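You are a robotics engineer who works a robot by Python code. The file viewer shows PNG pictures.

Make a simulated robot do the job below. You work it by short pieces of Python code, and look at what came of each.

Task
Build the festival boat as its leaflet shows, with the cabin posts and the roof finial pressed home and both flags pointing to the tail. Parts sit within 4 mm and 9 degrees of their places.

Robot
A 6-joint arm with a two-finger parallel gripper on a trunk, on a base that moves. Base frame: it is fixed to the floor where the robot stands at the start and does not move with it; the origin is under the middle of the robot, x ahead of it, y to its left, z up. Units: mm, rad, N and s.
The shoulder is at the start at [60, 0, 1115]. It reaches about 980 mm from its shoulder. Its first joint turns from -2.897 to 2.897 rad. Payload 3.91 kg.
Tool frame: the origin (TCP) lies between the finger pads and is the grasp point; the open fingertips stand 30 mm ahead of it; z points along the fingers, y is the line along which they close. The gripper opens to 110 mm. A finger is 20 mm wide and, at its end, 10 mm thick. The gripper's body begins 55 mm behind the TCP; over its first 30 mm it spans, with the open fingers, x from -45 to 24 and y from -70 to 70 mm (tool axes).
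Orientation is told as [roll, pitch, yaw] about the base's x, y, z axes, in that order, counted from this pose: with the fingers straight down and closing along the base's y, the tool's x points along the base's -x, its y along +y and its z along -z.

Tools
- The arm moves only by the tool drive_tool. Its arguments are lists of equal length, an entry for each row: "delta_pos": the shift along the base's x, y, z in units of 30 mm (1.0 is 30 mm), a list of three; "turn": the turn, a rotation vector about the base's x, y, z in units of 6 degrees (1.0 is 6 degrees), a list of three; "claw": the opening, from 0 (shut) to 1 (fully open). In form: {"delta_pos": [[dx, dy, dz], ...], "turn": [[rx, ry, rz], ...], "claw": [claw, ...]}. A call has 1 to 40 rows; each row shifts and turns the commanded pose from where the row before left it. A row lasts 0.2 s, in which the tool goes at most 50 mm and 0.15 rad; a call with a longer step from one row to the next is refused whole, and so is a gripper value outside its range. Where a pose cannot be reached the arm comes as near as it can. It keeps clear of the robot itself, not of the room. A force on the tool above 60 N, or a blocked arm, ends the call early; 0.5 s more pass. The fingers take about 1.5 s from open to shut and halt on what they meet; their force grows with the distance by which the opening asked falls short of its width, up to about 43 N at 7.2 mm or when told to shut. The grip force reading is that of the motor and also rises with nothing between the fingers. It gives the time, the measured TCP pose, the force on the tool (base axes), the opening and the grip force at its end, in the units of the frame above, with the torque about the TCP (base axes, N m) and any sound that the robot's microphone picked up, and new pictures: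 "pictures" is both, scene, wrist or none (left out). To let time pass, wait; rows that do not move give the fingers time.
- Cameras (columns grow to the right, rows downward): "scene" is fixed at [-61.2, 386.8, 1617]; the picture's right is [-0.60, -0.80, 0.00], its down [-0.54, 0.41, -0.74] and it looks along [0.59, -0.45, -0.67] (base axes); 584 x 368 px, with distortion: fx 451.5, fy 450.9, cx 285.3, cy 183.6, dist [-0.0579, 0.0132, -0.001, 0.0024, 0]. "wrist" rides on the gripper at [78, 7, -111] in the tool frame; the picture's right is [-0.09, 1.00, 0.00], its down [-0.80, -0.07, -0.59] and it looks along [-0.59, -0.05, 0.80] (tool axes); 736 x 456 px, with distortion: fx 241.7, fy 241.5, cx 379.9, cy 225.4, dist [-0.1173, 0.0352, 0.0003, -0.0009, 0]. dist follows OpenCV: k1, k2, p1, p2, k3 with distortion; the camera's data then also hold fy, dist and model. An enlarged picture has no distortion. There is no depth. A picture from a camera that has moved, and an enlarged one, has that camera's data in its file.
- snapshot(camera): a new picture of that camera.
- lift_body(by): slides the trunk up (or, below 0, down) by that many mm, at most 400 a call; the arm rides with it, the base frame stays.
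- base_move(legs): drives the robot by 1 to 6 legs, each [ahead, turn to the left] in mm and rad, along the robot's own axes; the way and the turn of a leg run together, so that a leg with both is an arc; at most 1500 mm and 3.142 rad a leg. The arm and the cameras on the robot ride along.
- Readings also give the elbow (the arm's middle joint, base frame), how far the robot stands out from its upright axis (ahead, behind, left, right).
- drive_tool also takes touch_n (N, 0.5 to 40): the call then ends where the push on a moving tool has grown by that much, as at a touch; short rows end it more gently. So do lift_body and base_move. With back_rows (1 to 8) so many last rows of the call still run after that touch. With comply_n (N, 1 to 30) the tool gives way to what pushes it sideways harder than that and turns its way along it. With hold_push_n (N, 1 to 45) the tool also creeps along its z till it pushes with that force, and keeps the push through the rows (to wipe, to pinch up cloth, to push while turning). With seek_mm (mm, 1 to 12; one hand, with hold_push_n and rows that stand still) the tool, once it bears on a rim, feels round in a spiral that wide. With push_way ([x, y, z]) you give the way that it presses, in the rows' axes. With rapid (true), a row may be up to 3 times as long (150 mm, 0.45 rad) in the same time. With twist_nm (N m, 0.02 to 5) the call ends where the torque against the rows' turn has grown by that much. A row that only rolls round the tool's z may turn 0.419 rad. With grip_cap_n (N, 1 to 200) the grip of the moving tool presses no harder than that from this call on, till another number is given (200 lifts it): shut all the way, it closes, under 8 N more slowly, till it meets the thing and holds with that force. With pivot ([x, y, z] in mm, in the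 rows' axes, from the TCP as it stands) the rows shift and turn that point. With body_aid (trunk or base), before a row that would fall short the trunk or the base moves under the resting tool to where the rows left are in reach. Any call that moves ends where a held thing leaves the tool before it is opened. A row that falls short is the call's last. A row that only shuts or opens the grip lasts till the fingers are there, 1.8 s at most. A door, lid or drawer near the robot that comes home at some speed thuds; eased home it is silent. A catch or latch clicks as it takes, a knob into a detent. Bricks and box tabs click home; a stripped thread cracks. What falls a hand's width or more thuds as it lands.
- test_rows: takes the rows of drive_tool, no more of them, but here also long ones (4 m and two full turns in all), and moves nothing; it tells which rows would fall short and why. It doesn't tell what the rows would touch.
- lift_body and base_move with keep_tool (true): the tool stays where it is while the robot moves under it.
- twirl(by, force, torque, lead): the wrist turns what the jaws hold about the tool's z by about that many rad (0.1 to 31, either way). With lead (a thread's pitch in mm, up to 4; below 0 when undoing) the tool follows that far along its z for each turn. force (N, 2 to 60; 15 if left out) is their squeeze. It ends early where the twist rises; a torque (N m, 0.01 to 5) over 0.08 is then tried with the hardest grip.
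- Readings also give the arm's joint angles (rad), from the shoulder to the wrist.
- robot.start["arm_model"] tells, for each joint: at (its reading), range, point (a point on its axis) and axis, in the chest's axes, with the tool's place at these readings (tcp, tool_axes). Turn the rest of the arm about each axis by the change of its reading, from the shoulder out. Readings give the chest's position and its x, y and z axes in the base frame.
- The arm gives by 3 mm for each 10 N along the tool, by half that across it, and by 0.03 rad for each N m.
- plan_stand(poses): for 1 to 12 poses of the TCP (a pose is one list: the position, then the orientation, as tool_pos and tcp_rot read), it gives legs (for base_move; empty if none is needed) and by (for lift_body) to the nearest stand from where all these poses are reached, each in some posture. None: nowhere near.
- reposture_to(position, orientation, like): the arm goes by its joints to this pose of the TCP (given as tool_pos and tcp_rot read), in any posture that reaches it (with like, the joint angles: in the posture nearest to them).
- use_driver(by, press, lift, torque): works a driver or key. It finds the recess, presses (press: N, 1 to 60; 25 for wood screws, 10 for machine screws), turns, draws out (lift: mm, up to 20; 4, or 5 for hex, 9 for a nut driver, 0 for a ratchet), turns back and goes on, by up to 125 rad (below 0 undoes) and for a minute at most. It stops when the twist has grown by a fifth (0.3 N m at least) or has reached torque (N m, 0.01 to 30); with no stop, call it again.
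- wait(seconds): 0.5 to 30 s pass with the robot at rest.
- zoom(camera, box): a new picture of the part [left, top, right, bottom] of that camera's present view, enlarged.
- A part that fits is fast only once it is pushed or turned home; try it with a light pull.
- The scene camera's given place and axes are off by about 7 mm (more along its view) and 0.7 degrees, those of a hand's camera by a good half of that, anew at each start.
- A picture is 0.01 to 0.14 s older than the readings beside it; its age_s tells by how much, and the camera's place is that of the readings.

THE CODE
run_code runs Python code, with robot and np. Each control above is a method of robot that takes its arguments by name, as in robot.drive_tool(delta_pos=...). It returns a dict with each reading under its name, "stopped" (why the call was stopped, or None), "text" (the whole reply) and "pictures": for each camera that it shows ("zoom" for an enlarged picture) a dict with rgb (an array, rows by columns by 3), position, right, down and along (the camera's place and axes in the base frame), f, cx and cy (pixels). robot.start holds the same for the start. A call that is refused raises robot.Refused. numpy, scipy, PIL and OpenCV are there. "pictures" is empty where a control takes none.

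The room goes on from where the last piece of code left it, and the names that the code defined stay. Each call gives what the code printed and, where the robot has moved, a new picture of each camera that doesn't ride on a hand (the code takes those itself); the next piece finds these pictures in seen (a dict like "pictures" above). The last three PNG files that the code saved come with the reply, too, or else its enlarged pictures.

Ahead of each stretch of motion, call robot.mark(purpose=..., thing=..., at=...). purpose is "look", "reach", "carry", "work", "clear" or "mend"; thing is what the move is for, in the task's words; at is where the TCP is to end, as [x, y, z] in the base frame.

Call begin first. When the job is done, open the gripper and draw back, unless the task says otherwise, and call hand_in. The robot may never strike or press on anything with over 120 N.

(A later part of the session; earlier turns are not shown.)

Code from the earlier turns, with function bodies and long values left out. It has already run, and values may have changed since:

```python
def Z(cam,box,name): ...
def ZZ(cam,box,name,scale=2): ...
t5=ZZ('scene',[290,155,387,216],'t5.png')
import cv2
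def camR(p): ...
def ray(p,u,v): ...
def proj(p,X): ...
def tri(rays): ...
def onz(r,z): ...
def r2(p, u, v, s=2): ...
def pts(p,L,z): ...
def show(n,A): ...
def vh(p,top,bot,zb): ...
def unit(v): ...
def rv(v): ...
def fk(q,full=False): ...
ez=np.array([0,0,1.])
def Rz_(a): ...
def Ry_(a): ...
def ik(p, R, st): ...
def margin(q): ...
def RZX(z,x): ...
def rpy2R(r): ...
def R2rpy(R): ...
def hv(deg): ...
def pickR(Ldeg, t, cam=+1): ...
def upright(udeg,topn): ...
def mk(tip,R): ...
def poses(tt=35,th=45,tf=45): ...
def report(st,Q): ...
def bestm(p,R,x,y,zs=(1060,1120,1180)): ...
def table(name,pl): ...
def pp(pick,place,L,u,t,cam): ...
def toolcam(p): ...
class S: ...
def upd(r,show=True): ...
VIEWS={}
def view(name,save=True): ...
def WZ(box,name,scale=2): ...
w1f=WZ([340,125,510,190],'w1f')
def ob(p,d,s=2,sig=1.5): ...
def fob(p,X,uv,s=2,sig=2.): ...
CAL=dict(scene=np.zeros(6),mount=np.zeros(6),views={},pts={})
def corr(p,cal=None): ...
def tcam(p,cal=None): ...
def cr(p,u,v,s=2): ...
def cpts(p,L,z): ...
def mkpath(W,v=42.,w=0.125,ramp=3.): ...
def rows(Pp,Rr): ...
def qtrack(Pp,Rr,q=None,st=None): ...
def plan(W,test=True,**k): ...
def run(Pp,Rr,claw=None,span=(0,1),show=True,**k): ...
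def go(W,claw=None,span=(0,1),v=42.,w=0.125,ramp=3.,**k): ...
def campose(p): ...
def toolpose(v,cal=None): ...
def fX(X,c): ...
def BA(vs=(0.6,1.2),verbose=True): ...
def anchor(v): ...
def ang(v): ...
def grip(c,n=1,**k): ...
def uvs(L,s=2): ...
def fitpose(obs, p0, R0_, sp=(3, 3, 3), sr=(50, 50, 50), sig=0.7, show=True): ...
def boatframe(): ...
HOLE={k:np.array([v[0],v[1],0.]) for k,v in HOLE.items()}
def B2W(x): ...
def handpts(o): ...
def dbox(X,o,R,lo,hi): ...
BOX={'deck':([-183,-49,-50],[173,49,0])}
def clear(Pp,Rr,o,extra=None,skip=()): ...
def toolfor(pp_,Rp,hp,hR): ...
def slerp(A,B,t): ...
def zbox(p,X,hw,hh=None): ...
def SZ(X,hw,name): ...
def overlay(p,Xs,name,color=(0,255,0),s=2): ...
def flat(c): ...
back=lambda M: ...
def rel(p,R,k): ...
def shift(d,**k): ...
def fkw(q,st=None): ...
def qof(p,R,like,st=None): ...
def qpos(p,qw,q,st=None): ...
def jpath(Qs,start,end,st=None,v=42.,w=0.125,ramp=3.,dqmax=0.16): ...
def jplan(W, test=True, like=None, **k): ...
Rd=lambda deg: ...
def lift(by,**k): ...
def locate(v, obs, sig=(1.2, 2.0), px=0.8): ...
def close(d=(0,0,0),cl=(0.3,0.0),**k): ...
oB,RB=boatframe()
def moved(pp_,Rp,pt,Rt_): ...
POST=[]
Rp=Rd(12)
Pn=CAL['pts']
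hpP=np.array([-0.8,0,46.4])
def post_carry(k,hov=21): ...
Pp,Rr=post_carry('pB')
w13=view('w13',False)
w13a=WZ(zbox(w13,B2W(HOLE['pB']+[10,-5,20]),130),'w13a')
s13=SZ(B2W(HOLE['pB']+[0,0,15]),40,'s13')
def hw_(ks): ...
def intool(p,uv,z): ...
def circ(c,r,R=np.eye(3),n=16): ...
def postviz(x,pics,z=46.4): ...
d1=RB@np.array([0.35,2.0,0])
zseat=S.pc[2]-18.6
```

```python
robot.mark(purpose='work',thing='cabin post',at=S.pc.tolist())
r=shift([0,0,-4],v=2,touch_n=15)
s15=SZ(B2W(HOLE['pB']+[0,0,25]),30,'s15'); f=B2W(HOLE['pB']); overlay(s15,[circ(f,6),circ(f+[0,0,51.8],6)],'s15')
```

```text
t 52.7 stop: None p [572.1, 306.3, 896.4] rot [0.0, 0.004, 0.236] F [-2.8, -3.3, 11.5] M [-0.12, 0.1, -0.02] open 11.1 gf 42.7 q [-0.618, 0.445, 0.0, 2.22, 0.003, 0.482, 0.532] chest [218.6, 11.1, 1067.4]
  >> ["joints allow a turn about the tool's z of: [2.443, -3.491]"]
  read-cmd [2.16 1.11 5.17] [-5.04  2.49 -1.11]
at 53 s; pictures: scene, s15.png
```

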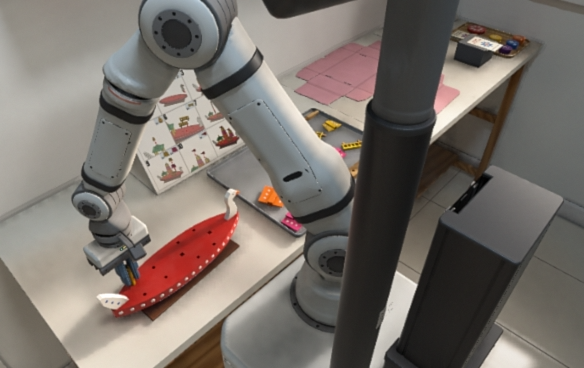

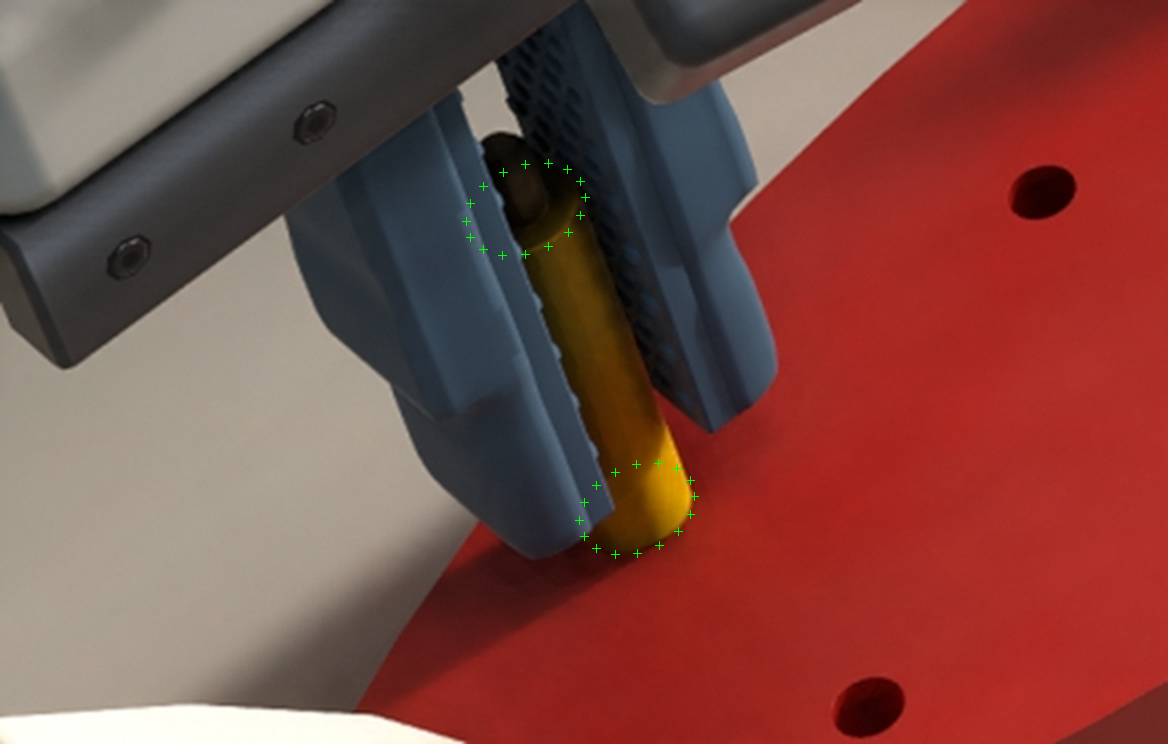

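```python
def release(d,cl):
    d=np.array(d,float)
    r=upd(robot.drive_tool(delta_pos=[(d/30).tolist(),[0,0,0],[0,0,0]],turn=[[0,0,0]]*3,claw=[S.claw,S.claw if False else cl,cl])); S.pc=S.pc+d; S.claw=cl; return r
def post_fetch(i,off):
    pgP=POST[i]+[0,0,-6]-off
    up=S.pc+[0,0,62]
    robot.mark(purpose='reach',thing='cabin post',at=pgP.tolist())
    W=[(up,S.Rc),(up+[25,-50,30],S.Rc),(np.array([640,60,1000.]),S.Rc),(np.array([645,-180,990.]),Rp),(pgP+[0,0,68],Rp),(pgP+[0,0,35],Rp),(pgP,Rp)]
    Pp,Rr,Q_=plan(W,v=46,test=False); return run(Pp,Rr)
robot.mark(purpose='clear',thing='cabin post',at=(S.pc+[0,0,62]).tolist())
release([0,0,4],0.25)
r=post_fetch(1,np.array([1.5,0.3,2.0]))
w16=view('w16',False); w16a=WZ(zbox(w16,POST[1]+[0,0,-28],110),'w16a',1)
overlay(w16a,[circ(POST[1],6),circ(POST[1]-[0,0,52],6)],'w16a')
```

```text
t 53.8 stop: None p [573.0, 309.4, 894.7] rot [0.002, -0.001, 0.239] F [-0.1, 0.4, 0.0] M [0.0, 0.01, -0.01] open 27.8 gf 0.0 q [-0.616, 0.443, 0.0, 2.22, 0.005, 0.473, 0.531] chest [218.1, 13.8, 1067.4]
rows 22 min margin 0.28 max dq 0.12 min|q6| 0.47 end q [ 1.06  0.67  0.    1.89  0.    0.58 -1.12]
t 58.5 stop: None p [593.3, -380.6, 861.2] rot [-0.001, -0.001, 0.209] F [0.1, 0.2, 0.6] M [-0.02, -0.04, -0.02] open 27.8 gf 0.1 q [1.059, 0.667, 0.0, 1.899, -0.002, 0.576, -1.112] chest [218.1, 13.6, 1067.4]
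  >> ["joints allow a turn about the tool's z of: [4.014, -1.92]"]
  read-cmd [ 1.46  0.17 -3.1 ] [-0.77 -1.19 -0.44]
w16 cam in tool [  76.57    7.05 -112.48] drot [-3.74 -2.38 -0.63]
at 59 s; pictures: scene, w16a.png
```

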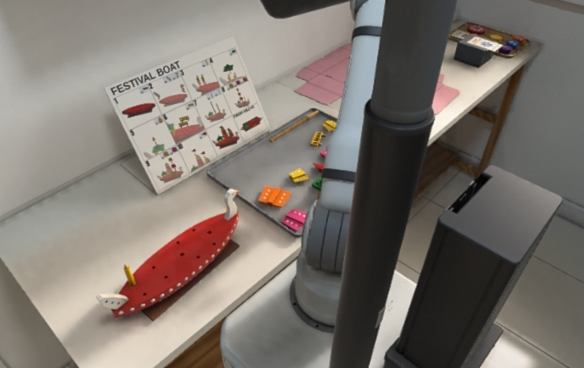

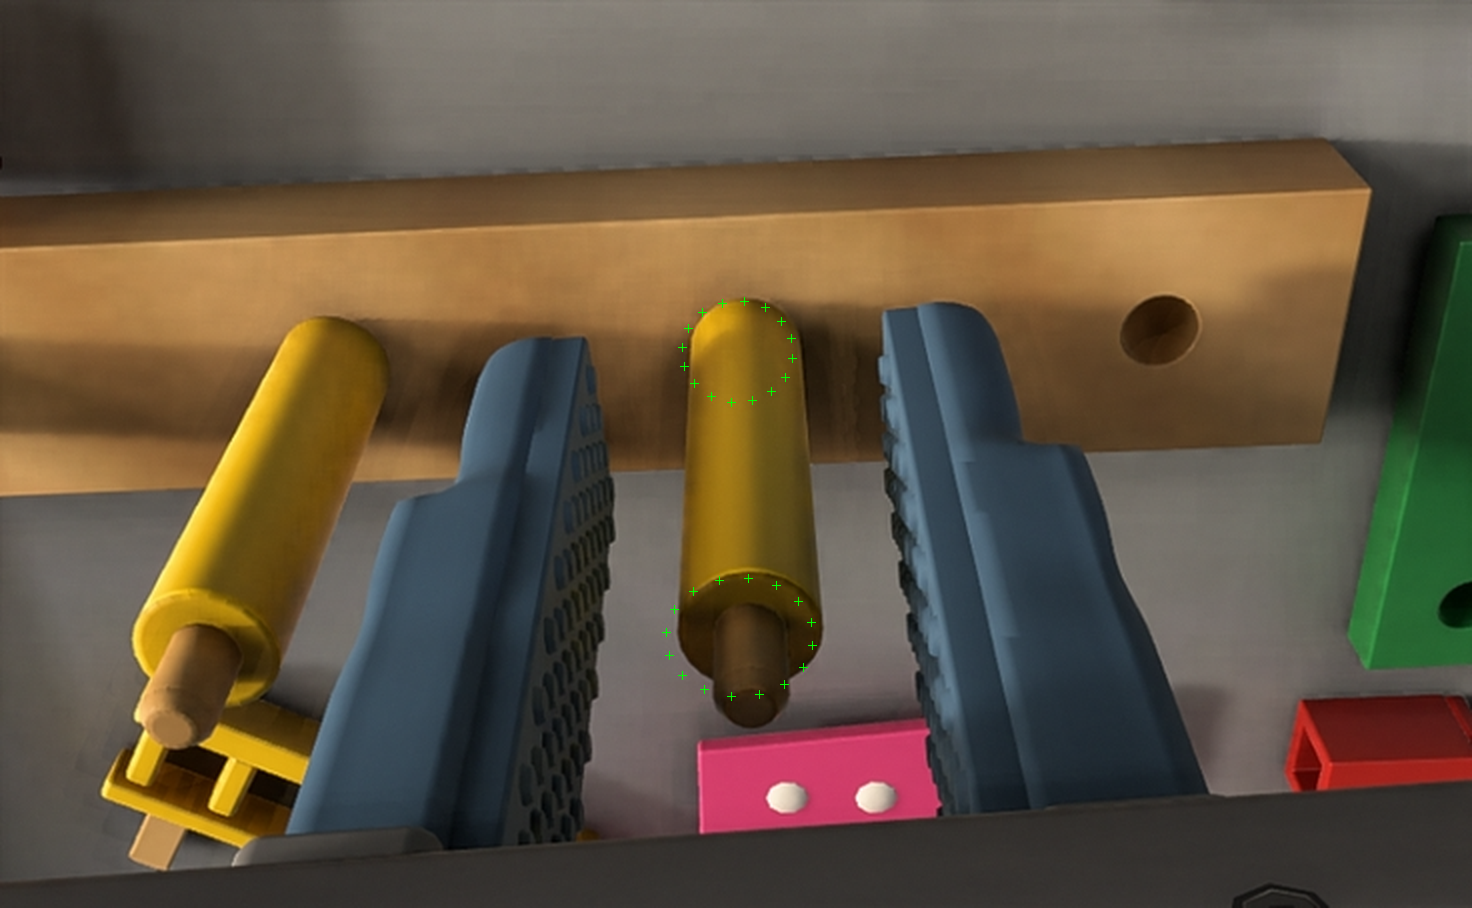

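```python
from scipy import ndimage as ndi
locate('w16',[(w16a,np.array([Pn['blk'],Pn['blk0'],Pn['q1'],Pn['q2'],POST[1],POST[2]]),uvs([(1371,188),(1325,139),(786,797),(875,796),(750,627),(206,648)]))])
top=S.Rc.T@(onz(cr(w16a,750,627),872.3)-S.pc); print('post in tool',top)
def post_close(top):
    global hpP
    d=np.array([0,top[1],0]); close(S.Rc@d,(0.18,0.11,0.0)); hpP=np.array([top[0],0,top[2]+51.8])
HSZ={'pA':3.7,'pB':3.7,'pC':3.7,'pD':3.7,'m1':4.15,'m2':4.15,'r1':3.2,'r2':3.2,'r3':3.2,'r4':3.2}
def hole_poly(k):
    c=B2W(HOLE[k]); r=HSZ[k]
    return circ(c,r) if k[0]=='p' else c+np.array([[r,r,0],[r,-r,0],[-r,-r,0],[-r,r,0]])@RB.T
def find_holes(p,ks):
    out={}; im=p['rgb'].astype(float); cp=corr(p)
    for k in ks:
        poly=proj(cp,hole_poly(k)); c=poly.mean(0); A=abs(cv2.contourArea(poly.astype(np.float32))); rad=int(np.abs(poly-c).max()*2.2+5)
        x0,y0=int(c[0])-rad,int(c[1])-rad
        if x0<-rad//2 or y0<-rad//2 or c[0]+rad//2>=im.shape[1] or c[1]+rad//2>=im.shape[0]: continue
        x0=max(x0,0);y0=max(y0,0); w=im[y0:int(c[1])+rad,x0:int(c[0])+rad]; Rr_=w[...,0]
        red=(w[...,0]>1.8*w[...,1]); 
        if red.mean()<0.3: continue
        bg=np.median(Rr_[red]); best=None
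        for th in (0.6,0.7,0.8,0.88):
            lab,n=ndi.label(ndi.binary_fill_holes(Rr_<th*bg))
            for j in range(1,n+1):
                m=lab==j; a=m.sum()
                if 0.82*A<a<1.2*A:
                    cy,cx=ndi.center_of_mass(m); e=abs(a/A-1)
                    if best is None or e<best[0]: best=(e,np.array([cx+x0,cy+y0])+(proj(cp,B2W(HOLE[k]))[0]-c),a/A)
        if best: out[k]=best[1]
    return out
def zoomq(box):
    p=robot.zoom(camera='wrist',box=[int(round(b)) for b in box])['pictures']['zoom']; p['view']=S.view; return p
def loc_holes(ks,extra=[]):
    v=S.view; w=VIEWS[v]['p']; obs=[]; got=[]
    for k in ks:
        X=B2W(HOLE[k]); c=proj(corr(w),X)[0]
        if not(8<c[0]<728 and 8<c[1]<275) or (X-w['position'])@camR(w)[2]<20: continue
        p=zoomq(zbox(w,X,75)); f=find_holes(p,[k])
        if k in f: obs.append((p,X[None],f[k][None])); got.append(k)
    print('found',got); locate(v,obs+extra); return got
post_close(top)
Pp,Rr=post_carry('pD'); r=run(Pp,Rr)
w17=view('w17',False); loc_holes(['pA','pC','m1','r1','r3','m2'])
w17a=WZ(zbox(w17,B2W(HOLE['pD']+[0,0,30]),80),'w17a',1); s17=SZ(B2W(HOLE['pD']+[0,0,20]),30,'s17')
def postviz(pics,s=1):
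    f=S.pc+S.Rc@hpP; ax=S.Rc[:,2]
    for p,n in pics: overlay(p,[circ(f,6,n=12),circ(f-51.8*ax,6,n=12),circ(f+12*ax,3.5,n=8)],n,s=s)
    print('foot in boat',(f-oB)@RB,'tilt',np.degrees(RB.T@-ax)[:2])
postviz([(w17a,'w17a'),(s17,'s17')])
```

```text
w16 corr [-0.77  0.91 -1.53 -0.19 -0.38  0.26] res px [ 1.2 -2.1  0.2  0.5 -1.2 -0.1 -0.4  1.  -2.1  0.7  1.8  0.3] 
  true-cmd [ 2.28  0.05 -0.15] [1.17 3.01 0.9 ] true-read [ 0.82 -0.11  2.95]
post in tool [ 0.79  0.6  -8.15]
t 60.5 stop: None p [595.0, -378.4, 864.5] rot [-0.002, -0.001, 0.209] F [-0.4, 0.1, -0.2] M [0.0, 0.02, 0.04] open 10.7 gf 43.0 q [1.058, 0.663, 0.0, 1.902, -0.003, 0.572, -1.108] chest [218.0, 13.7, 1067.4]
rows 21 min margin 0.27 max dq 0.12 min|q6| 0.49 end q [-0.49  0.36  0.    2.29  0.    0.49  0.4 ]
every row is in reach
close: {('part', 'head'): (28.6, 9), ('part', 'deck'): (6.0, 18)}
t 65.2 stop: None p [583.0, 255.5, 915.4] rot [-0.002, -0.004, 0.245] F [1.1, 1.1, 0.5] M [-0.01, 0.01, 0.02] open 10.7 gf 43.0 q [-0.499, 0.356, 0.0, 2.29, -0.009, 0.494, 0.417] chest [217.9, 13.7, 1067.4]
  >> ["joints allow a turn about the tool's z of: [2.443, -3.316]"]
  read-cmd [-1.72  2.98  0.53] [-0.98 -4.36  2.81]
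w17 cam in tool [  78.11    5.5  -112.02] drot [-2.66 -0.23 -0.68]
found ['pA', 'pC', 'm1', 'r1', 'r3', 'm2']
w17 corr [-0.44  0.64  0.22  0.02 -0.61  0.29] res px [ 0.3 -0.2 -0.5  0.9  0.6 -0.3 -0.9 -0.5  0.1  0.   0.5  0.2] 
  true-cmd [-1.07  1.23  1.55] [-0.49 -1.61  2.99] true-read [ 0.65 -1.75  1.03]
foot in boat [-64.41  19.32  22.55] tilt [-0.05 -0.08]
at 65 s; pictures: scene, w17a.png, s17.png
```

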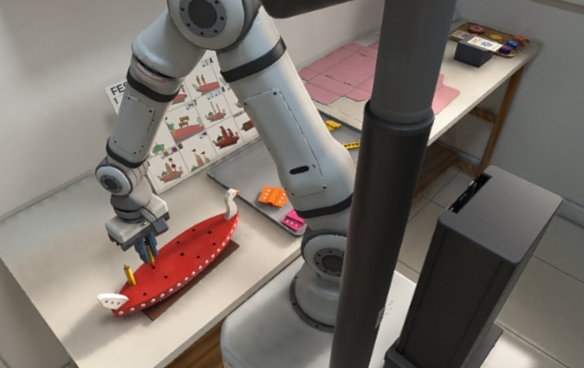

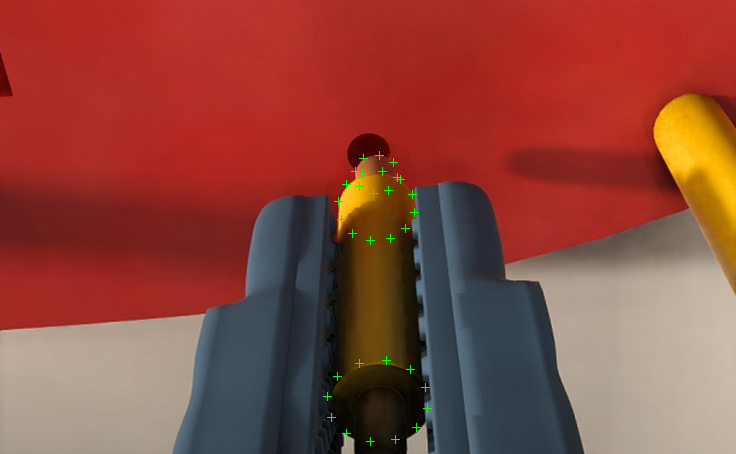

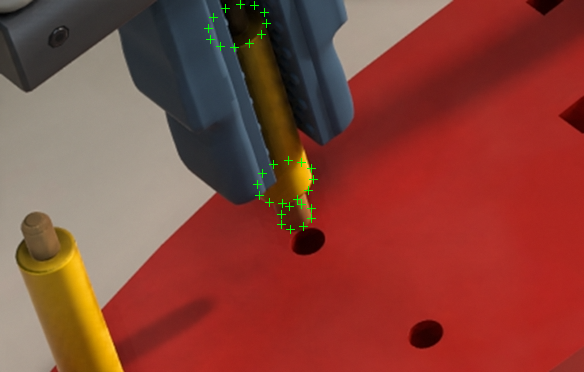

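```python
def post_insert(k,adj=(0,0)):
    f=(S.pc+S.Rc@hpP-oB)@RB; e=HOLE[k]-f; d1=RB@np.array([e[0]+adj[0],e[1]+adj[1],0]); h=f[2]; z0=S.p[2]
    r=go([(S.pc+d1+[0,0,-(h-16)],S.Rc),(S.pc+d1+[0,0,-(h-11)],S.Rc),(S.pc+d1+[0,0,-h-5],S.Rc)],v=4.5,ramp=2,touch_n=18)
    print('sank',z0-S.p[2],'of',h); return r
r=post_insert('pD',(-0.3,0))
s18=SZ(B2W(HOLE['pD']+[0,0,25]),30,'s18'); f=B2W(HOLE['pD']); overlay(s18,[circ(f,6),circ(f+[0,0,51.8],6)],'s18',s=1)
```

```text
t 67.2 stop: None p [585.3, 253.9, 893.7] rot [0.0, -0.002, 0.247] F [-0.8, -1.5, 18.8] M [-0.05, 0.05, 0.01] open 10.7 gf 42.6 q [-0.494, 0.415, 0.0, 2.293, -0.005, 0.433, 0.408] chest [217.5, 11.5, 1066.6]
  >> ["joints allow a turn about the tool's z of: [2.618, -3.316]", 'heard: snap']
  read-cmd [0.73 1.07 4.82] [ 0.97 -0.33  1.83]
sank 21.699999999999932 of 22.551152729783553
at 67 s; pictures: scene, s18.png
```

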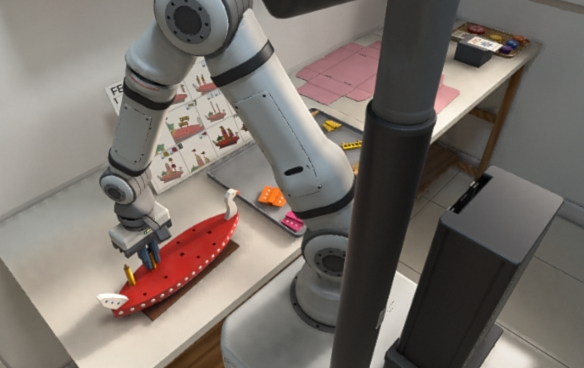

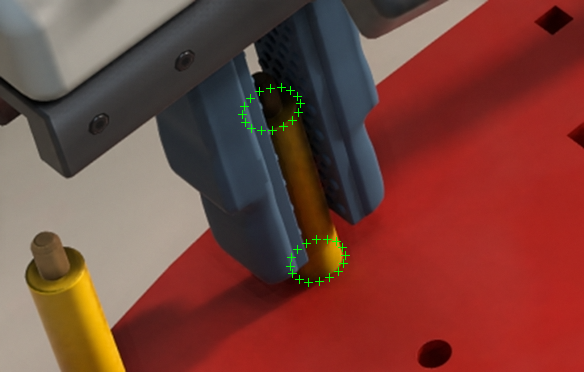

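```python
BOX['postB']=([-124,14,0],[-112,26,64]);BOX['postD']=([-69,14,0],[-57,26,64])
robot.mark(purpose='clear',thing='cabin post',at=(S.pc+[0,0,62]).tolist())
release([0,0,4.5],0.25)
r=post_fetch(2,np.array([1.5,-0.6,0.5]))
w19=view('w19',False); w19a=WZ(zbox(w19,POST[2]+[0,0,-28],110),'w19a',1)
overlay(w19a,[circ(POST[2],6,n=8),circ(POST[2]-[0,0,52],6,n=8)],'w19a',s=1)
```

```text
t 68.3 stop: None p [585.0, 254.0, 892.2] rot [0.0, -0.004, 0.247] F [0.6, 0.2, -0.4] M [-0.02, 0.02, 0.02] open 27.7 gf 0.0 q [-0.494, 0.414, 0.0, 2.297, -0.009, 0.429, 0.414] chest [219.0, 11.4, 1066.6]
rows 22 min margin 0.27 max dq 0.12 min|q6| 0.43 end q [ 1.1   0.72  0.    1.76 -0.    0.65 -1.16]
t 73.1 stop: None p [598.9, -424.6, 864.7] rot [-0.004, -0.002, 0.205] F [-0.3, -0.2, -0.5] M [0.04, -0.03, 0.02] open 27.7 gf 0.1 q [1.101, 0.726, 0.0, 1.765, 0.0, 0.648, -1.152] chest [218.9, 11.2, 1066.6]
  >> ["joints allow a turn about the tool's z of: [4.014, -1.745]"]
  read-cmd [-0.05 -0.49 -1.28] [-3.5  -2.78 -4.44]
w19 cam in tool [  77.31    6.89 -112.08] drot [-3.33 -2.42 -0.72]
at 73 s; pictures: scene, w19a.png
```

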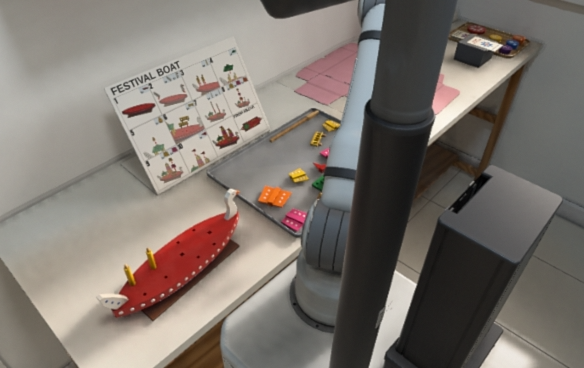

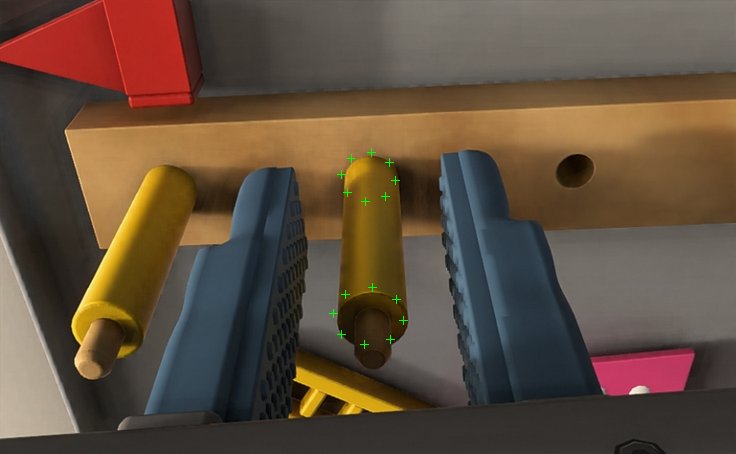

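```python
locate('w19',[(w19a,np.array([Pn['blk2'],[593.1,-380.5,820.5],POST[2],POST[3]]),uvs([(66,129),(574.5,171),(372.5,319),(106,328)],1))],px=1.2)
top=S.Rc.T@(onz(cr(w19a,372.5,319,1),872.3)-S.pc); print('post in tool',top)
post_close(top)
def post_carry(k,hov=20):
    Rt_=Rd(ang(RB[:,1])); ps=B2W(HOLE[k])-Rt_@hpP
    W=[(S.pc+[0,0,24],S.Rc),(S.pc+[12,8,80],S.Rc),(np.array([650,-140,995.]),S.Rc),(np.array([612,90,1005.]),Rt_),(ps+[4,-22,hov+72],Rt_),(ps+[0,0,hov+25],Rt_),(ps+[0,0,hov],Rt_)]
    robot.mark(purpose='carry',thing='cabin post',at=ps.tolist())
    Pp,Rr,Q_=plan(W,v=46)
    clear(Pp[3:],Rr[3:],12,extra=np.array([hpP+[0,0,15],hpP]),skip=('posts',))
    return Pp,Rr
Pp,Rr=post_carry('pA'); r=run(Pp,Rr)
w20=view('w20',False); loc_holes(['pC','m1','r1','r3','m2','r2'])
w20a=WZ(zbox(w20,B2W(HOLE['pA']+[0,0,30]),80),'w20a',1); s20=SZ(B2W(HOLE['pA']+[0,0,20]),30,'s20')
postviz([(w20a,'w20a'),(s20,'s20')])
```

```text
w19 corr [-0.57 -0.34  0.27 -1.09  0.47  1.1 ] res px [-1.3 -0.9 -0.5 -2.1 -1.4  1.1  2.6  1.1] 
  true-cmd [ 0.08 -0.83 -0.96] [-2.7   1.77 -2.99] true-read [ 0.13 -0.35  0.32]
post in tool [-1.46  0.04 -7.28]
t 74.0 stop: None p [600.4, -424.9, 865.6] rot [-0.004, -0.002, 0.205] F [-0.6, -0.1, 0.4] M [-0.01, 0.0, 0.02] open 10.7 gf 43.5 q [1.101, 0.724, 0.0, 1.765, 0.0, 0.649, -1.152] chest [218.9, 11.3, 1066.6]
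rows 23 min margin 0.21 max dq 0.13 min|q6| 0.48 end q [-0.67  0.34  0.    2.32  0.    0.48  0.59]
every row is in reach
close: {('part', 'head'): (20.1, 10), ('finger', 'tail'): (10.2, 20), ('finger', 'postB'): (25.5, 20), ('part', 'deck'): (5.0, 20)}
t 79.1 stop: None p [530.1, 295.7, 913.9] rot [-0.002, -0.003, 0.241] F [1.1, 0.1, -0.7] M [-0.01, 0.0, 0.01] open 10.7 gf 42.8 q [-0.679, 0.342, 0.0, 2.325, -0.012, 0.471, 0.604] chest [218.9, 11.3, 1066.6]
  >> ["joints allow a turn about the tool's z of: [2.443, -3.491]"]
  read-cmd [-0.41 -0.08 -0.84] [-1.22 -3.39 -1.19]
w20 cam in tool [  78.5     8.75 -111.75] drot [ 1.15 -1.78 -1.48]
found ['pC', 'm1', 'r1', 'r3', 'm2', 'r2']
w20 corr [-1.51  0.23  0.42  0.01 -0.05  0.59] res px [-0.8  0.1  0.1 -0.3  0.1  0.   0.4  0.4  0.4 -0.  -0.3 -0.1] 
  true-cmd [-0.57  0.34 -0.2 ] [ 0.93 -4.24 -0.8 ] true-read [-0.16  0.42  0.65]
foot in boat [-118.46  -20.28   19.81] tilt [-0.01 -0.25]
at 79 s; pictures: scene, w20a.png, s20.png
```

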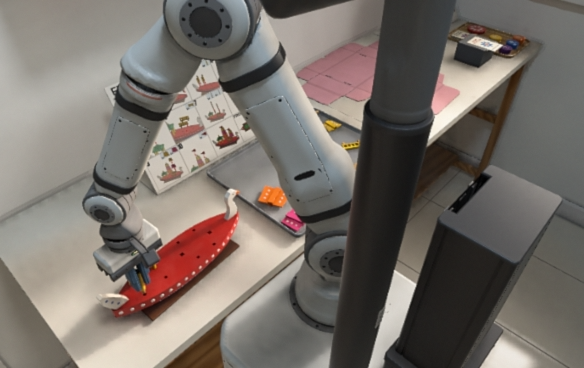

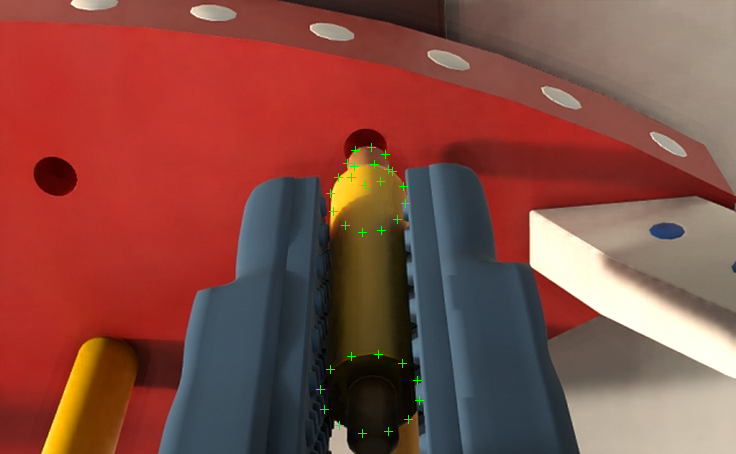

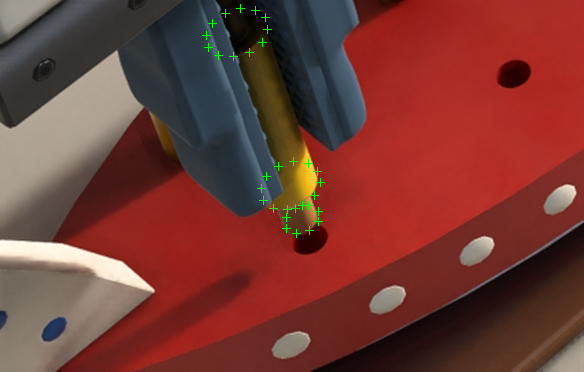

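```python
r=post_insert('pA')
if 'snap' in r['text'] and not r['stopped']:
    BOX['postA']=([-124,-26,0],[-112,-14,64])
    robot.mark(purpose='clear',thing='cabin post',at=(S.pc+[0,0,62]).tolist())
    release([0,0,4.5],0.25)
    r=post_fetch(3,np.array([0.5,-0.8,-0.5]))
    w21=view('w21',False); w21a=WZ(zbox(w21,POST[3]+[0,10,-28],110),'w21a',1)
    overlay(w21a,[circ(POST[3],6,n=8),circ(POST[3]-[0,0,52],6,n=8)],'w21a',s=1)
```

```text
t 80.9 stop: None p [531.2, 296.1, 894.7] rot [-0.004, -0.001, 0.241] F [-2.1, -2.9, 14.7] M [-0.09, 0.1, -0.01] open 10.7 gf 42.3 q [-0.675, 0.394, 0.0, 2.325, -0.012, 0.421, 0.6] chest [219.1, 11.2, 1067.5]
  >> ["joints allow a turn about the tool's z of: [2.443, -3.491]", 'heard: snap']
  read-cmd [0.88 0.36 4.97] [-4.57  2.31 -0.39]
sank 19.199999999999932 of 19.811218068492053
t 81.7 stop: None p [531.2, 298.2, 894.6] rot [-0.004, -0.001, 0.241] F [-0.2, -0.1, -0.5] M [0.0, 0.02, 0.01] open 27.7 gf 0.1 q [-0.677, 0.396, 0.0, 2.325, -0.012, 0.419, 0.602] chest [220.6, 11.6, 1066.9]
rows 24 min margin 0.23 max dq 0.13 min|q6| 0.41 end q [ 1.14  0.8   0.    1.61  0.    0.74 -1.19]
t 87.0 stop: None p [606.9, -466.0, 866.8] rot [-0.003, 0.005, 0.206] F [0.3, 0.3, -0.4] M [0.0, 0.0, 0.02] open 27.7 gf 0.0 q [1.133, 0.794, 0.0, 1.607, -0.005, 0.74, -1.178] chest [220.5, 11.5, 1067.0]
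  >> ["joints allow a turn about the tool's z of: [4.189, -1.745]"]
  read-cmd [-0.77  2.57  0.68] [-3.97  4.27 -3.43]
w21 cam in tool [  79.13    5.97 -111.32] drot [ 1.5  -2.37 -1.99]
at 87 s; pictures: scene, w21a.png
```

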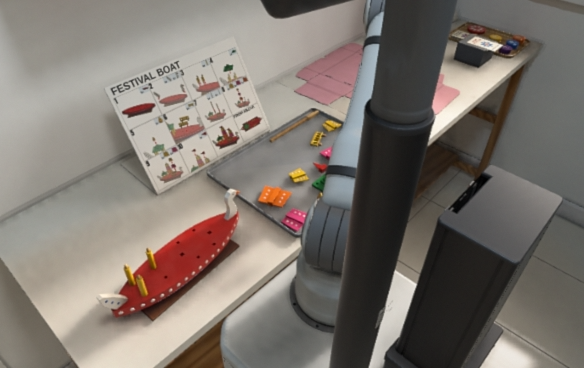

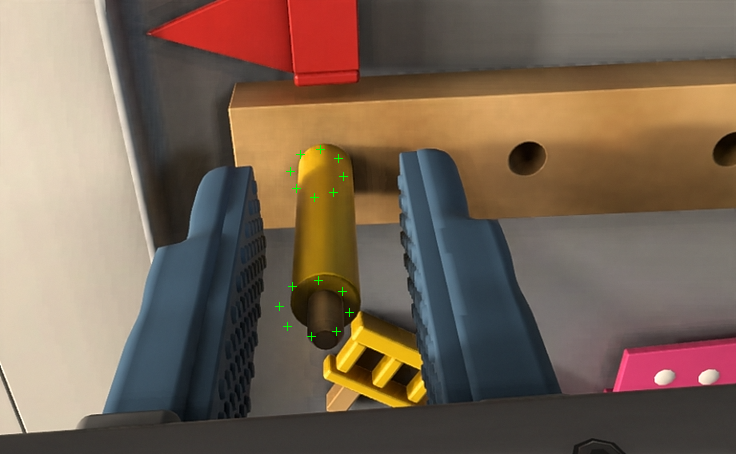

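```python
locate('w21',[(w21a,np.array([Pn['blk2'],[600.4,-424.6,820.5],POST[3],Pn['f2tip'],Pn['q1'],Pn['q2']]),uvs([(229,107),(527.5,158.5),(325.5,302),(147,35),(664.5,377),(709,376)],1))],px=1.2)
top=S.Rc.T@(onz(cr(w21a,325.5,302,1),872.3)-S.pc); print('post in tool',top)
post_close(top)
Pp,Rr=post_carry('pC'); r=run(Pp,Rr)
w22=view('w22',False); loc_holes(['m1','r1','r3','m2','r2','r4'])
w22a=WZ(zbox(w22,B2W(HOLE['pC']+[0,0,30]),80),'w22a',1); s22=SZ(B2W(HOLE['pC']+[0,0,20]),30,'s22')
postviz([(w22a,'w22a'),(s22,'s22')])
```

```text
w21 corr [-1.64  1.02  0.63  0.21  0.22 -2.26] res px [-1.8  1.4  1.8 -0.9 -3.5  1.4  4.8 -2.2 -1.  -0.5 -0.5  1.1] 
  true-cmd [-0.13  0.17  1.25] [ 0.46  3.08 -5.57] true-read [ 0.64 -2.39  0.57]
post in tool [ 0.2  -0.72 -4.93]
t 88.5 stop: None p [609.2, -469.5, 866.2] rot [-0.002, 0.005, 0.206] F [0.1, 0.8, 0.9] M [0.0, 0.04, 0.01] open 10.7 gf 42.8 q [1.131, 0.798, 0.0, 1.602, -0.005, 0.742, -1.178] chest [220.5, 11.5, 1067.0]
rows 22 min margin 0.17 max dq 0.14 min|q6| 0.45 end q [-0.54  0.29  0.    2.4  -0.    0.45  0.45]
every row is in reach
close: {('part', 'head'): (17.7, 11), ('finger', 'postD'): (23.8, 18), ('finger', 'postA'): (28.3, 19), ('part', 'deck'): (5.0, 19)}
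t 93.2 stop: None p [547.1, 245.5, 914.8] rot [0.001, -0.005, 0.249] F [0.3, -0.7, -0.4] M [0.01, -0.01, 0.04] open 10.7 gf 43.0 q [-0.539, 0.3, 0.0, 2.393, -0.002, 0.443, 0.45] chest [220.7, 11.7, 1067.0]
  >> ["joints allow a turn about the tool's z of: [2.443, -3.491]"]
  read-cmd [ 1.79  2.72 -2.29] [ 2.19 -4.61  6.82]
w22 cam in tool [  79.5     7.47 -110.79] drot [-3.32 -0.52 -0.79]
found ['m1', 'r1', 'r3', 'm2', 'r2', 'r4']
w22 corr [-1.76  1.46 -0.31  0.87  0.64  0.41] res px [-0.3  0.4  0.1 -0.5 -0.6  0.3  0.5  0.1 -0.3 -0.1  0.5 -0. ] 
  true-cmd [ 1.21  1.16 -1.59] [ 1.92 -2.16  6.44] true-read [-0.58 -1.56  0.71]
foot in boat [-63.9  -18.42  18.41] tilt [ 0.08 -0.15]
at 93 s; pictures: scene, w22a.png, s22.png
```

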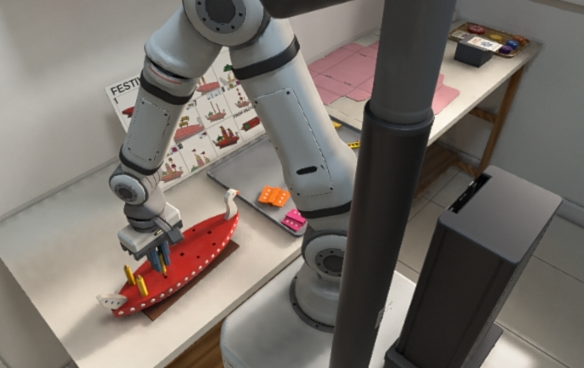

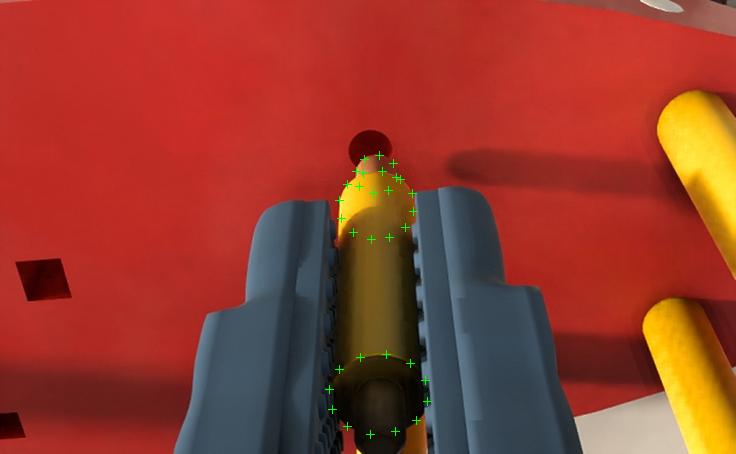

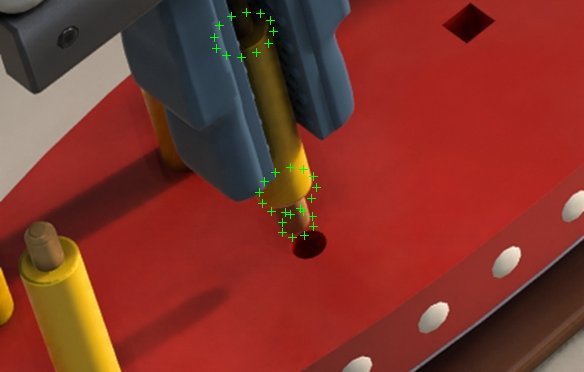

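```python
loc_holes(['m1','r1','r3','m2','r2','r4'],extra=[(w22a,hw_(['pC']),uvs([(370.5,150.5)],1))])
f=S.pc+S.Rc@hpP; print((f-oB)@RB, 'scene says',(onz(cr(s22,284,187,1),f[2])-oB)@RB)
r=post_insert('pC',(0,-0.3))
```

```text
found ['m1', 'r1', 'r3', 'm2', 'r2', 'r4']
w22 corr [-1.81  1.37 -0.19  1.26  0.74  0.29] res px [ 0.   0.8  0.1 -0.7  0.5  1.2  0.1 -0.6  0.1  0.2 -0.3 -0.2 -0.8 -0.4] 
  true-cmd [ 0.05 -0.05 -0.11] [ 0.06 -0.38 -0.16] true-read [-0.53 -1.61  0.59]
[-63.83 -18.37  18.3 ] scene says [-63.87 -17.22  18.3 ]
t 94.9 stop: stopped in row 6: the force on the tool changed by as much as was asked; the commanded pose now lies on the row's line, as far along as the tool got p [543.9, 243.4, 908.8] rot [0.001, -0.008, 0.248] F [1.4, 1.5, 1.1] M [0.05, -0.11, -0.03] open 10.7 gf 42.5 q [-0.539, 0.311, 0.0, 2.407, -0.003, 0.419, 0.452] chest [220.7, 11.6, 1066.8]
  >> ["joints allow a turn about the tool's z of: [2.443, -3.491]", "stopped in row 6: the force on the tool changed by as much as was asked; the commanded pose now lies on the row's line, as far along as the tool got"]
sank 6.0 of 18.299475794124078
at 95 s; pictures: scene, 182_zoom.png, 183_zoom.png, 184_zoom.png
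```

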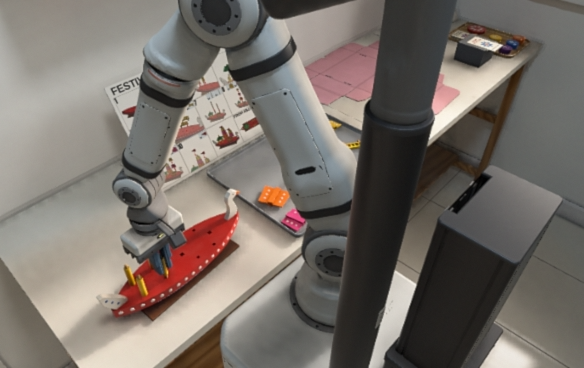

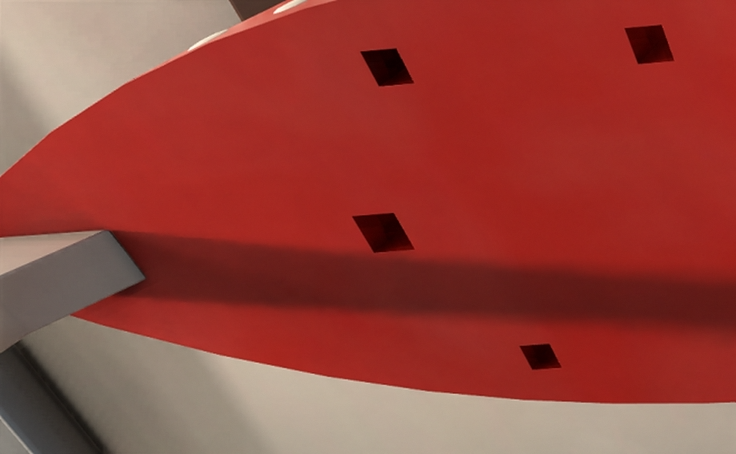

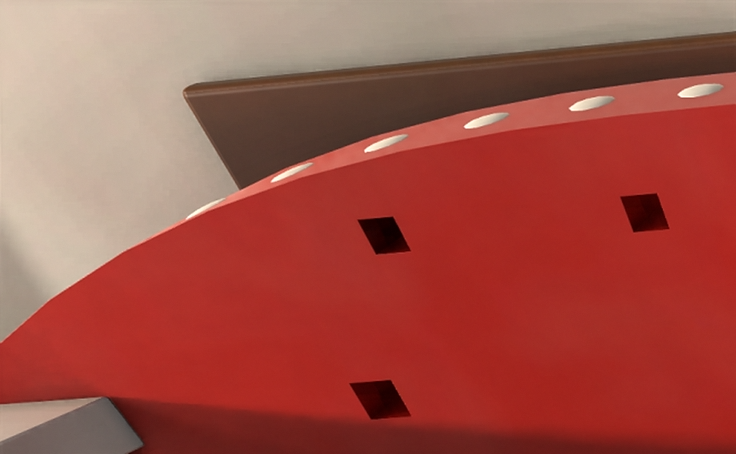

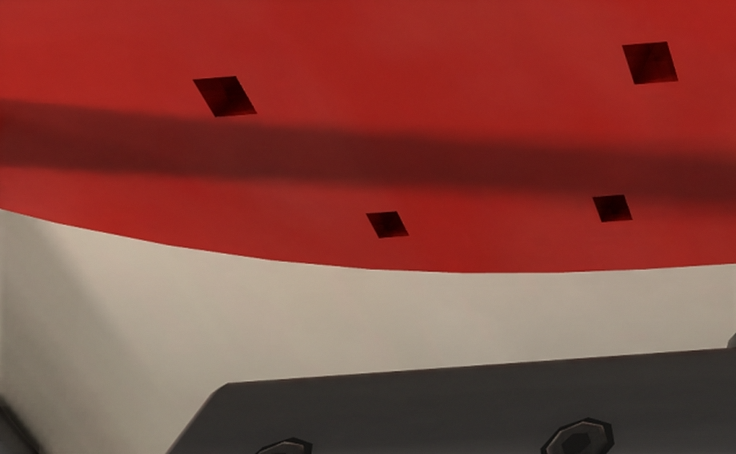

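```python
w23=view('w23',False); loc_holes(['m1','r1','r3','m2','r2','r4'])
w23a=WZ(zbox(w23,B2W(HOLE['pC']+[0,0,15]),55),'w23a',1); s23=SZ(B2W(HOLE['pC']+[0,0,15]),24,'s23')
f=S.pc+S.Rc@hpP; print((f-oB)@RB)
overlay(w23a,[circ(f,6,n=12),circ(f+12*S.Rc[:,2],3.5,n=8),hole_poly('pC')],'w23a',s=1)
overlay(s23,[circ(f,6,n=12),hole_poly('pC')],'s23',s=2)
```

```text
w23 cam in tool [  77.42    6.12 -112.82] drot [-3.   -2.21 -0.48]
found ['m1', 'r1', 'r3', 'm2', 'r2', 'r4']
w23 corr [-0.81 -0.41  0.25 -0.   -0.04 -0.76] res px [-0.4  0.4 -0.1 -0.1 -0.1  0.3  0.7 -0.2 -0.1 -0.5 -0.1  0. ] 
  true-cmd [ 0.34 -1.29  1.14] [2.03 3.37 0.36] true-read [ 0.34 -1.29  1.14]
[-62.78 -20.96  12.84]
at 95 s; pictures: w23a.png, s23.png
```

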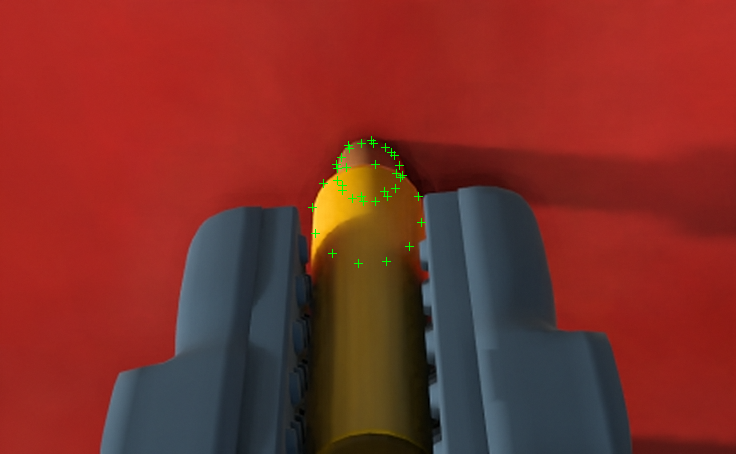

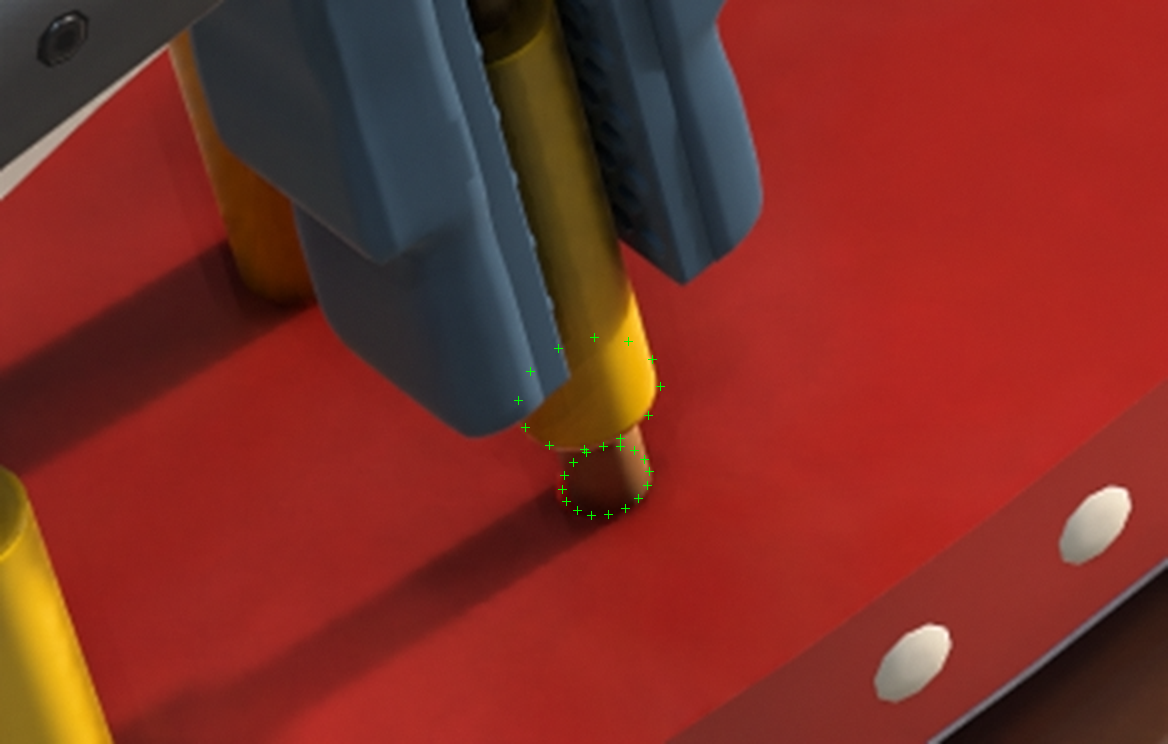

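```python
robot.mark(purpose='mend',thing='cabin post',at=(S.pc-[0,0,13]).tolist())
d1=RB@np.array([-0.3,0.8,0]); z0=S.p[2]
r=go([(S.pc+d1+[0,0,-0.3],S.Rc),(S.pc+d1+[0,0,-3],S.Rc),(S.pc+d1+[0,0,-17.5],S.Rc)],v=3.5,ramp=3,touch_n=18)
print('sank',z0-S.p[2])
s24=SZ(B2W(HOLE['pC']+[0,0,25]),30,'s24'); f=B2W(HOLE['pC']); overlay(s24,[circ(f,6),circ(f+[0,0,51.8],6)],'s24',s=1)
```

```text
t 96.8 stop: None p [545.6, 242.8, 896.1] rot [0.003, -0.003, 0.248] F [0.4, 0.4, 13.5] M [-0.05, 0.03, 0.01] open 10.7 gf 42.9 q [-0.538, 0.351, 0.0, 2.405, -0.002, 0.384, 0.449] chest [220.1, 11.2, 1067.2]
  >> ["joints allow a turn about the tool's z of: [2.443, -3.491]", 'heard: snap']
  read-cmd [0.66 0.21 3.66] [-1.32  1.97 -0.34]
sank 12.699999999999932
at 97 s; pictures: scene, s24.png
```

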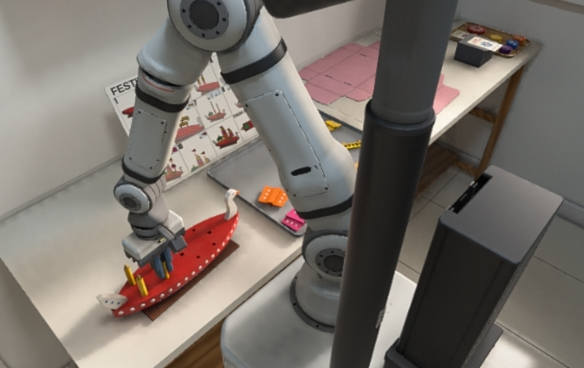

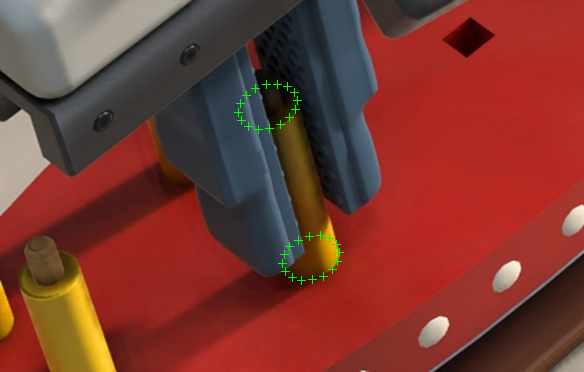

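```python
BOX['postC']=([-69,-26,0],[-57,-14,64])
Pn=CAL['pts']; zr=np.mean([Pn[k][2] for k in('rfa','rfb','rfc','rfA','rfB','rfC','rfD')])
rfd=onz(cr(w1f,469,322),zr); RFH=np.array([Pn['rfa'],Pn['rfb'],Pn['rfc'],rfd]); RFH[:,2]=zr
oR=RFH.mean(0); xR=unit(RFH[1]+RFH[3]-RFH[0]-RFH[2]); RR=np.stack([xR,np.cross(ez,xR),ez],1)
print(oR,ang(xR),(RFH-oR)@RR,(np.array([Pn[k] for k in('rfA','rfB','rfC','rfD','rfA0')])-oR)@RR)
b_=onz(cr(t5,486,393),zr); print('step corner',(b_-oR)@RR); o,d=cr(t5,484,372); print('step top',(o+d*((b_-o)[:2]@d[:2])/(d[:2]@d[:2]))[2]-zr)
o,d=cr(t5,482,222); print('pin tip',(o+d*((oR-o)[:2]@d[:2])/(d[:2]@d[:2]))-oR); o,d=cr(t5,481,253); print('pin foot',(o+d*((oR-o)[:2]@d[:2])/(d[:2]@d[:2]))-oR)
RgR=Rd(ang(RR[:,1])); pgR=oR+[0,0,30.8]
robot.mark(purpose='clear',thing='cabin post',at=(S.pc+[0,0,62]).tolist())
release([0,0,3.5],0.25)
up=S.pc+[0,0,62]
robot.mark(purpose='reach',thing='roof',at=pgR.tolist())
W=[(up,S.Rc),(up+[30,-55,25],S.Rc),(np.array([625,40,990.]),S.Rc),(np.array([620,-150,950.]),RgR),(pgR+[0,3,45],RgR),(pgR+[0,0,9],RgR)]
Pp,Rr,Q_=plan(W,v=46); clear(Pp[3:],Rr[3:],54,skip=('roof',))
r=run(Pp,Rr,claw=0.49,span=(0.3,0.8))
w25=view('w25',False); w25a=WZ(zbox(w25,oR,130),'w25a',2)
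```

```text
[ 597.8 -259.8  812.1] -79.62725056514789 [[-27.43 -20.06   0.  ]
 [ 27.5  -20.02   0.  ]
 [-27.55  20.06   0.  ]
 [ 27.48  20.02   0.  ]] [[-38.84 -29.74  -0.17]
 [ 38.69 -29.71   0.11]
 [-39.15  29.53  -0.74]
 [ 38.59  29.78   0.16]
 [-39.   -30.18  -6.21]]
step corner [-16.23 -16.19   0.  ]
step top 6.111133877976954
pin tip [ 0.13  0.13 30.09]
pin foot [-0.14 -0.14 21.16]
t 97.7 stop: None p [546.0, 244.0, 895.3] rot [0.001, -0.003, 0.248] F [-0.1, -1.4, -0.4] M [-0.05, -0.01, 0.01] open 27.8 gf 0.1 q [-0.538, 0.351, 0.0, 2.409, -0.002, 0.379, 0.447] chest [220.6, 11.6, 1066.9]
rows 18 min margin 0.15 max dq 0.13 min|q6| 0.37 end q [ 0.88  0.57  0.    2.18 -0.    0.39 -0.9 ]
every row is in reach
close: {('finger', 'postA'): (23.6, 0), ('finger', 'postC'): (26.5, 0), ('finger', 'head'): (28.9, 7), ('finger', 'posts'): (11.1, 15), ('finger', 'table'): (15.9, 15), ('body', 'posts'): (20.9, 15)}
t 101.9 stop: None p [598.0, -261.0, 851.2] rot [-0.006, -0.001, 0.176] F [0.1, 0.9, 0.3] M [0.02, 0.02, -0.01] open 53.8 gf 0.1 q [0.878, 0.572, 0.0, 2.176, -0.012, 0.389, -0.888] chest [220.5, 11.5, 1067.0]
  >> ["joints allow a turn about the tool's z of: [3.84, -2.094]"]
  read-cmd [ 0.2 -1.2 -0.7] [-5.73 -2.05 -5.04]
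w25 cam in tool [  78.92    5.57 -110.61] drot [-0.56 -2.01 -0.22]
at 102 s; pictures: scene, w25a.png
```

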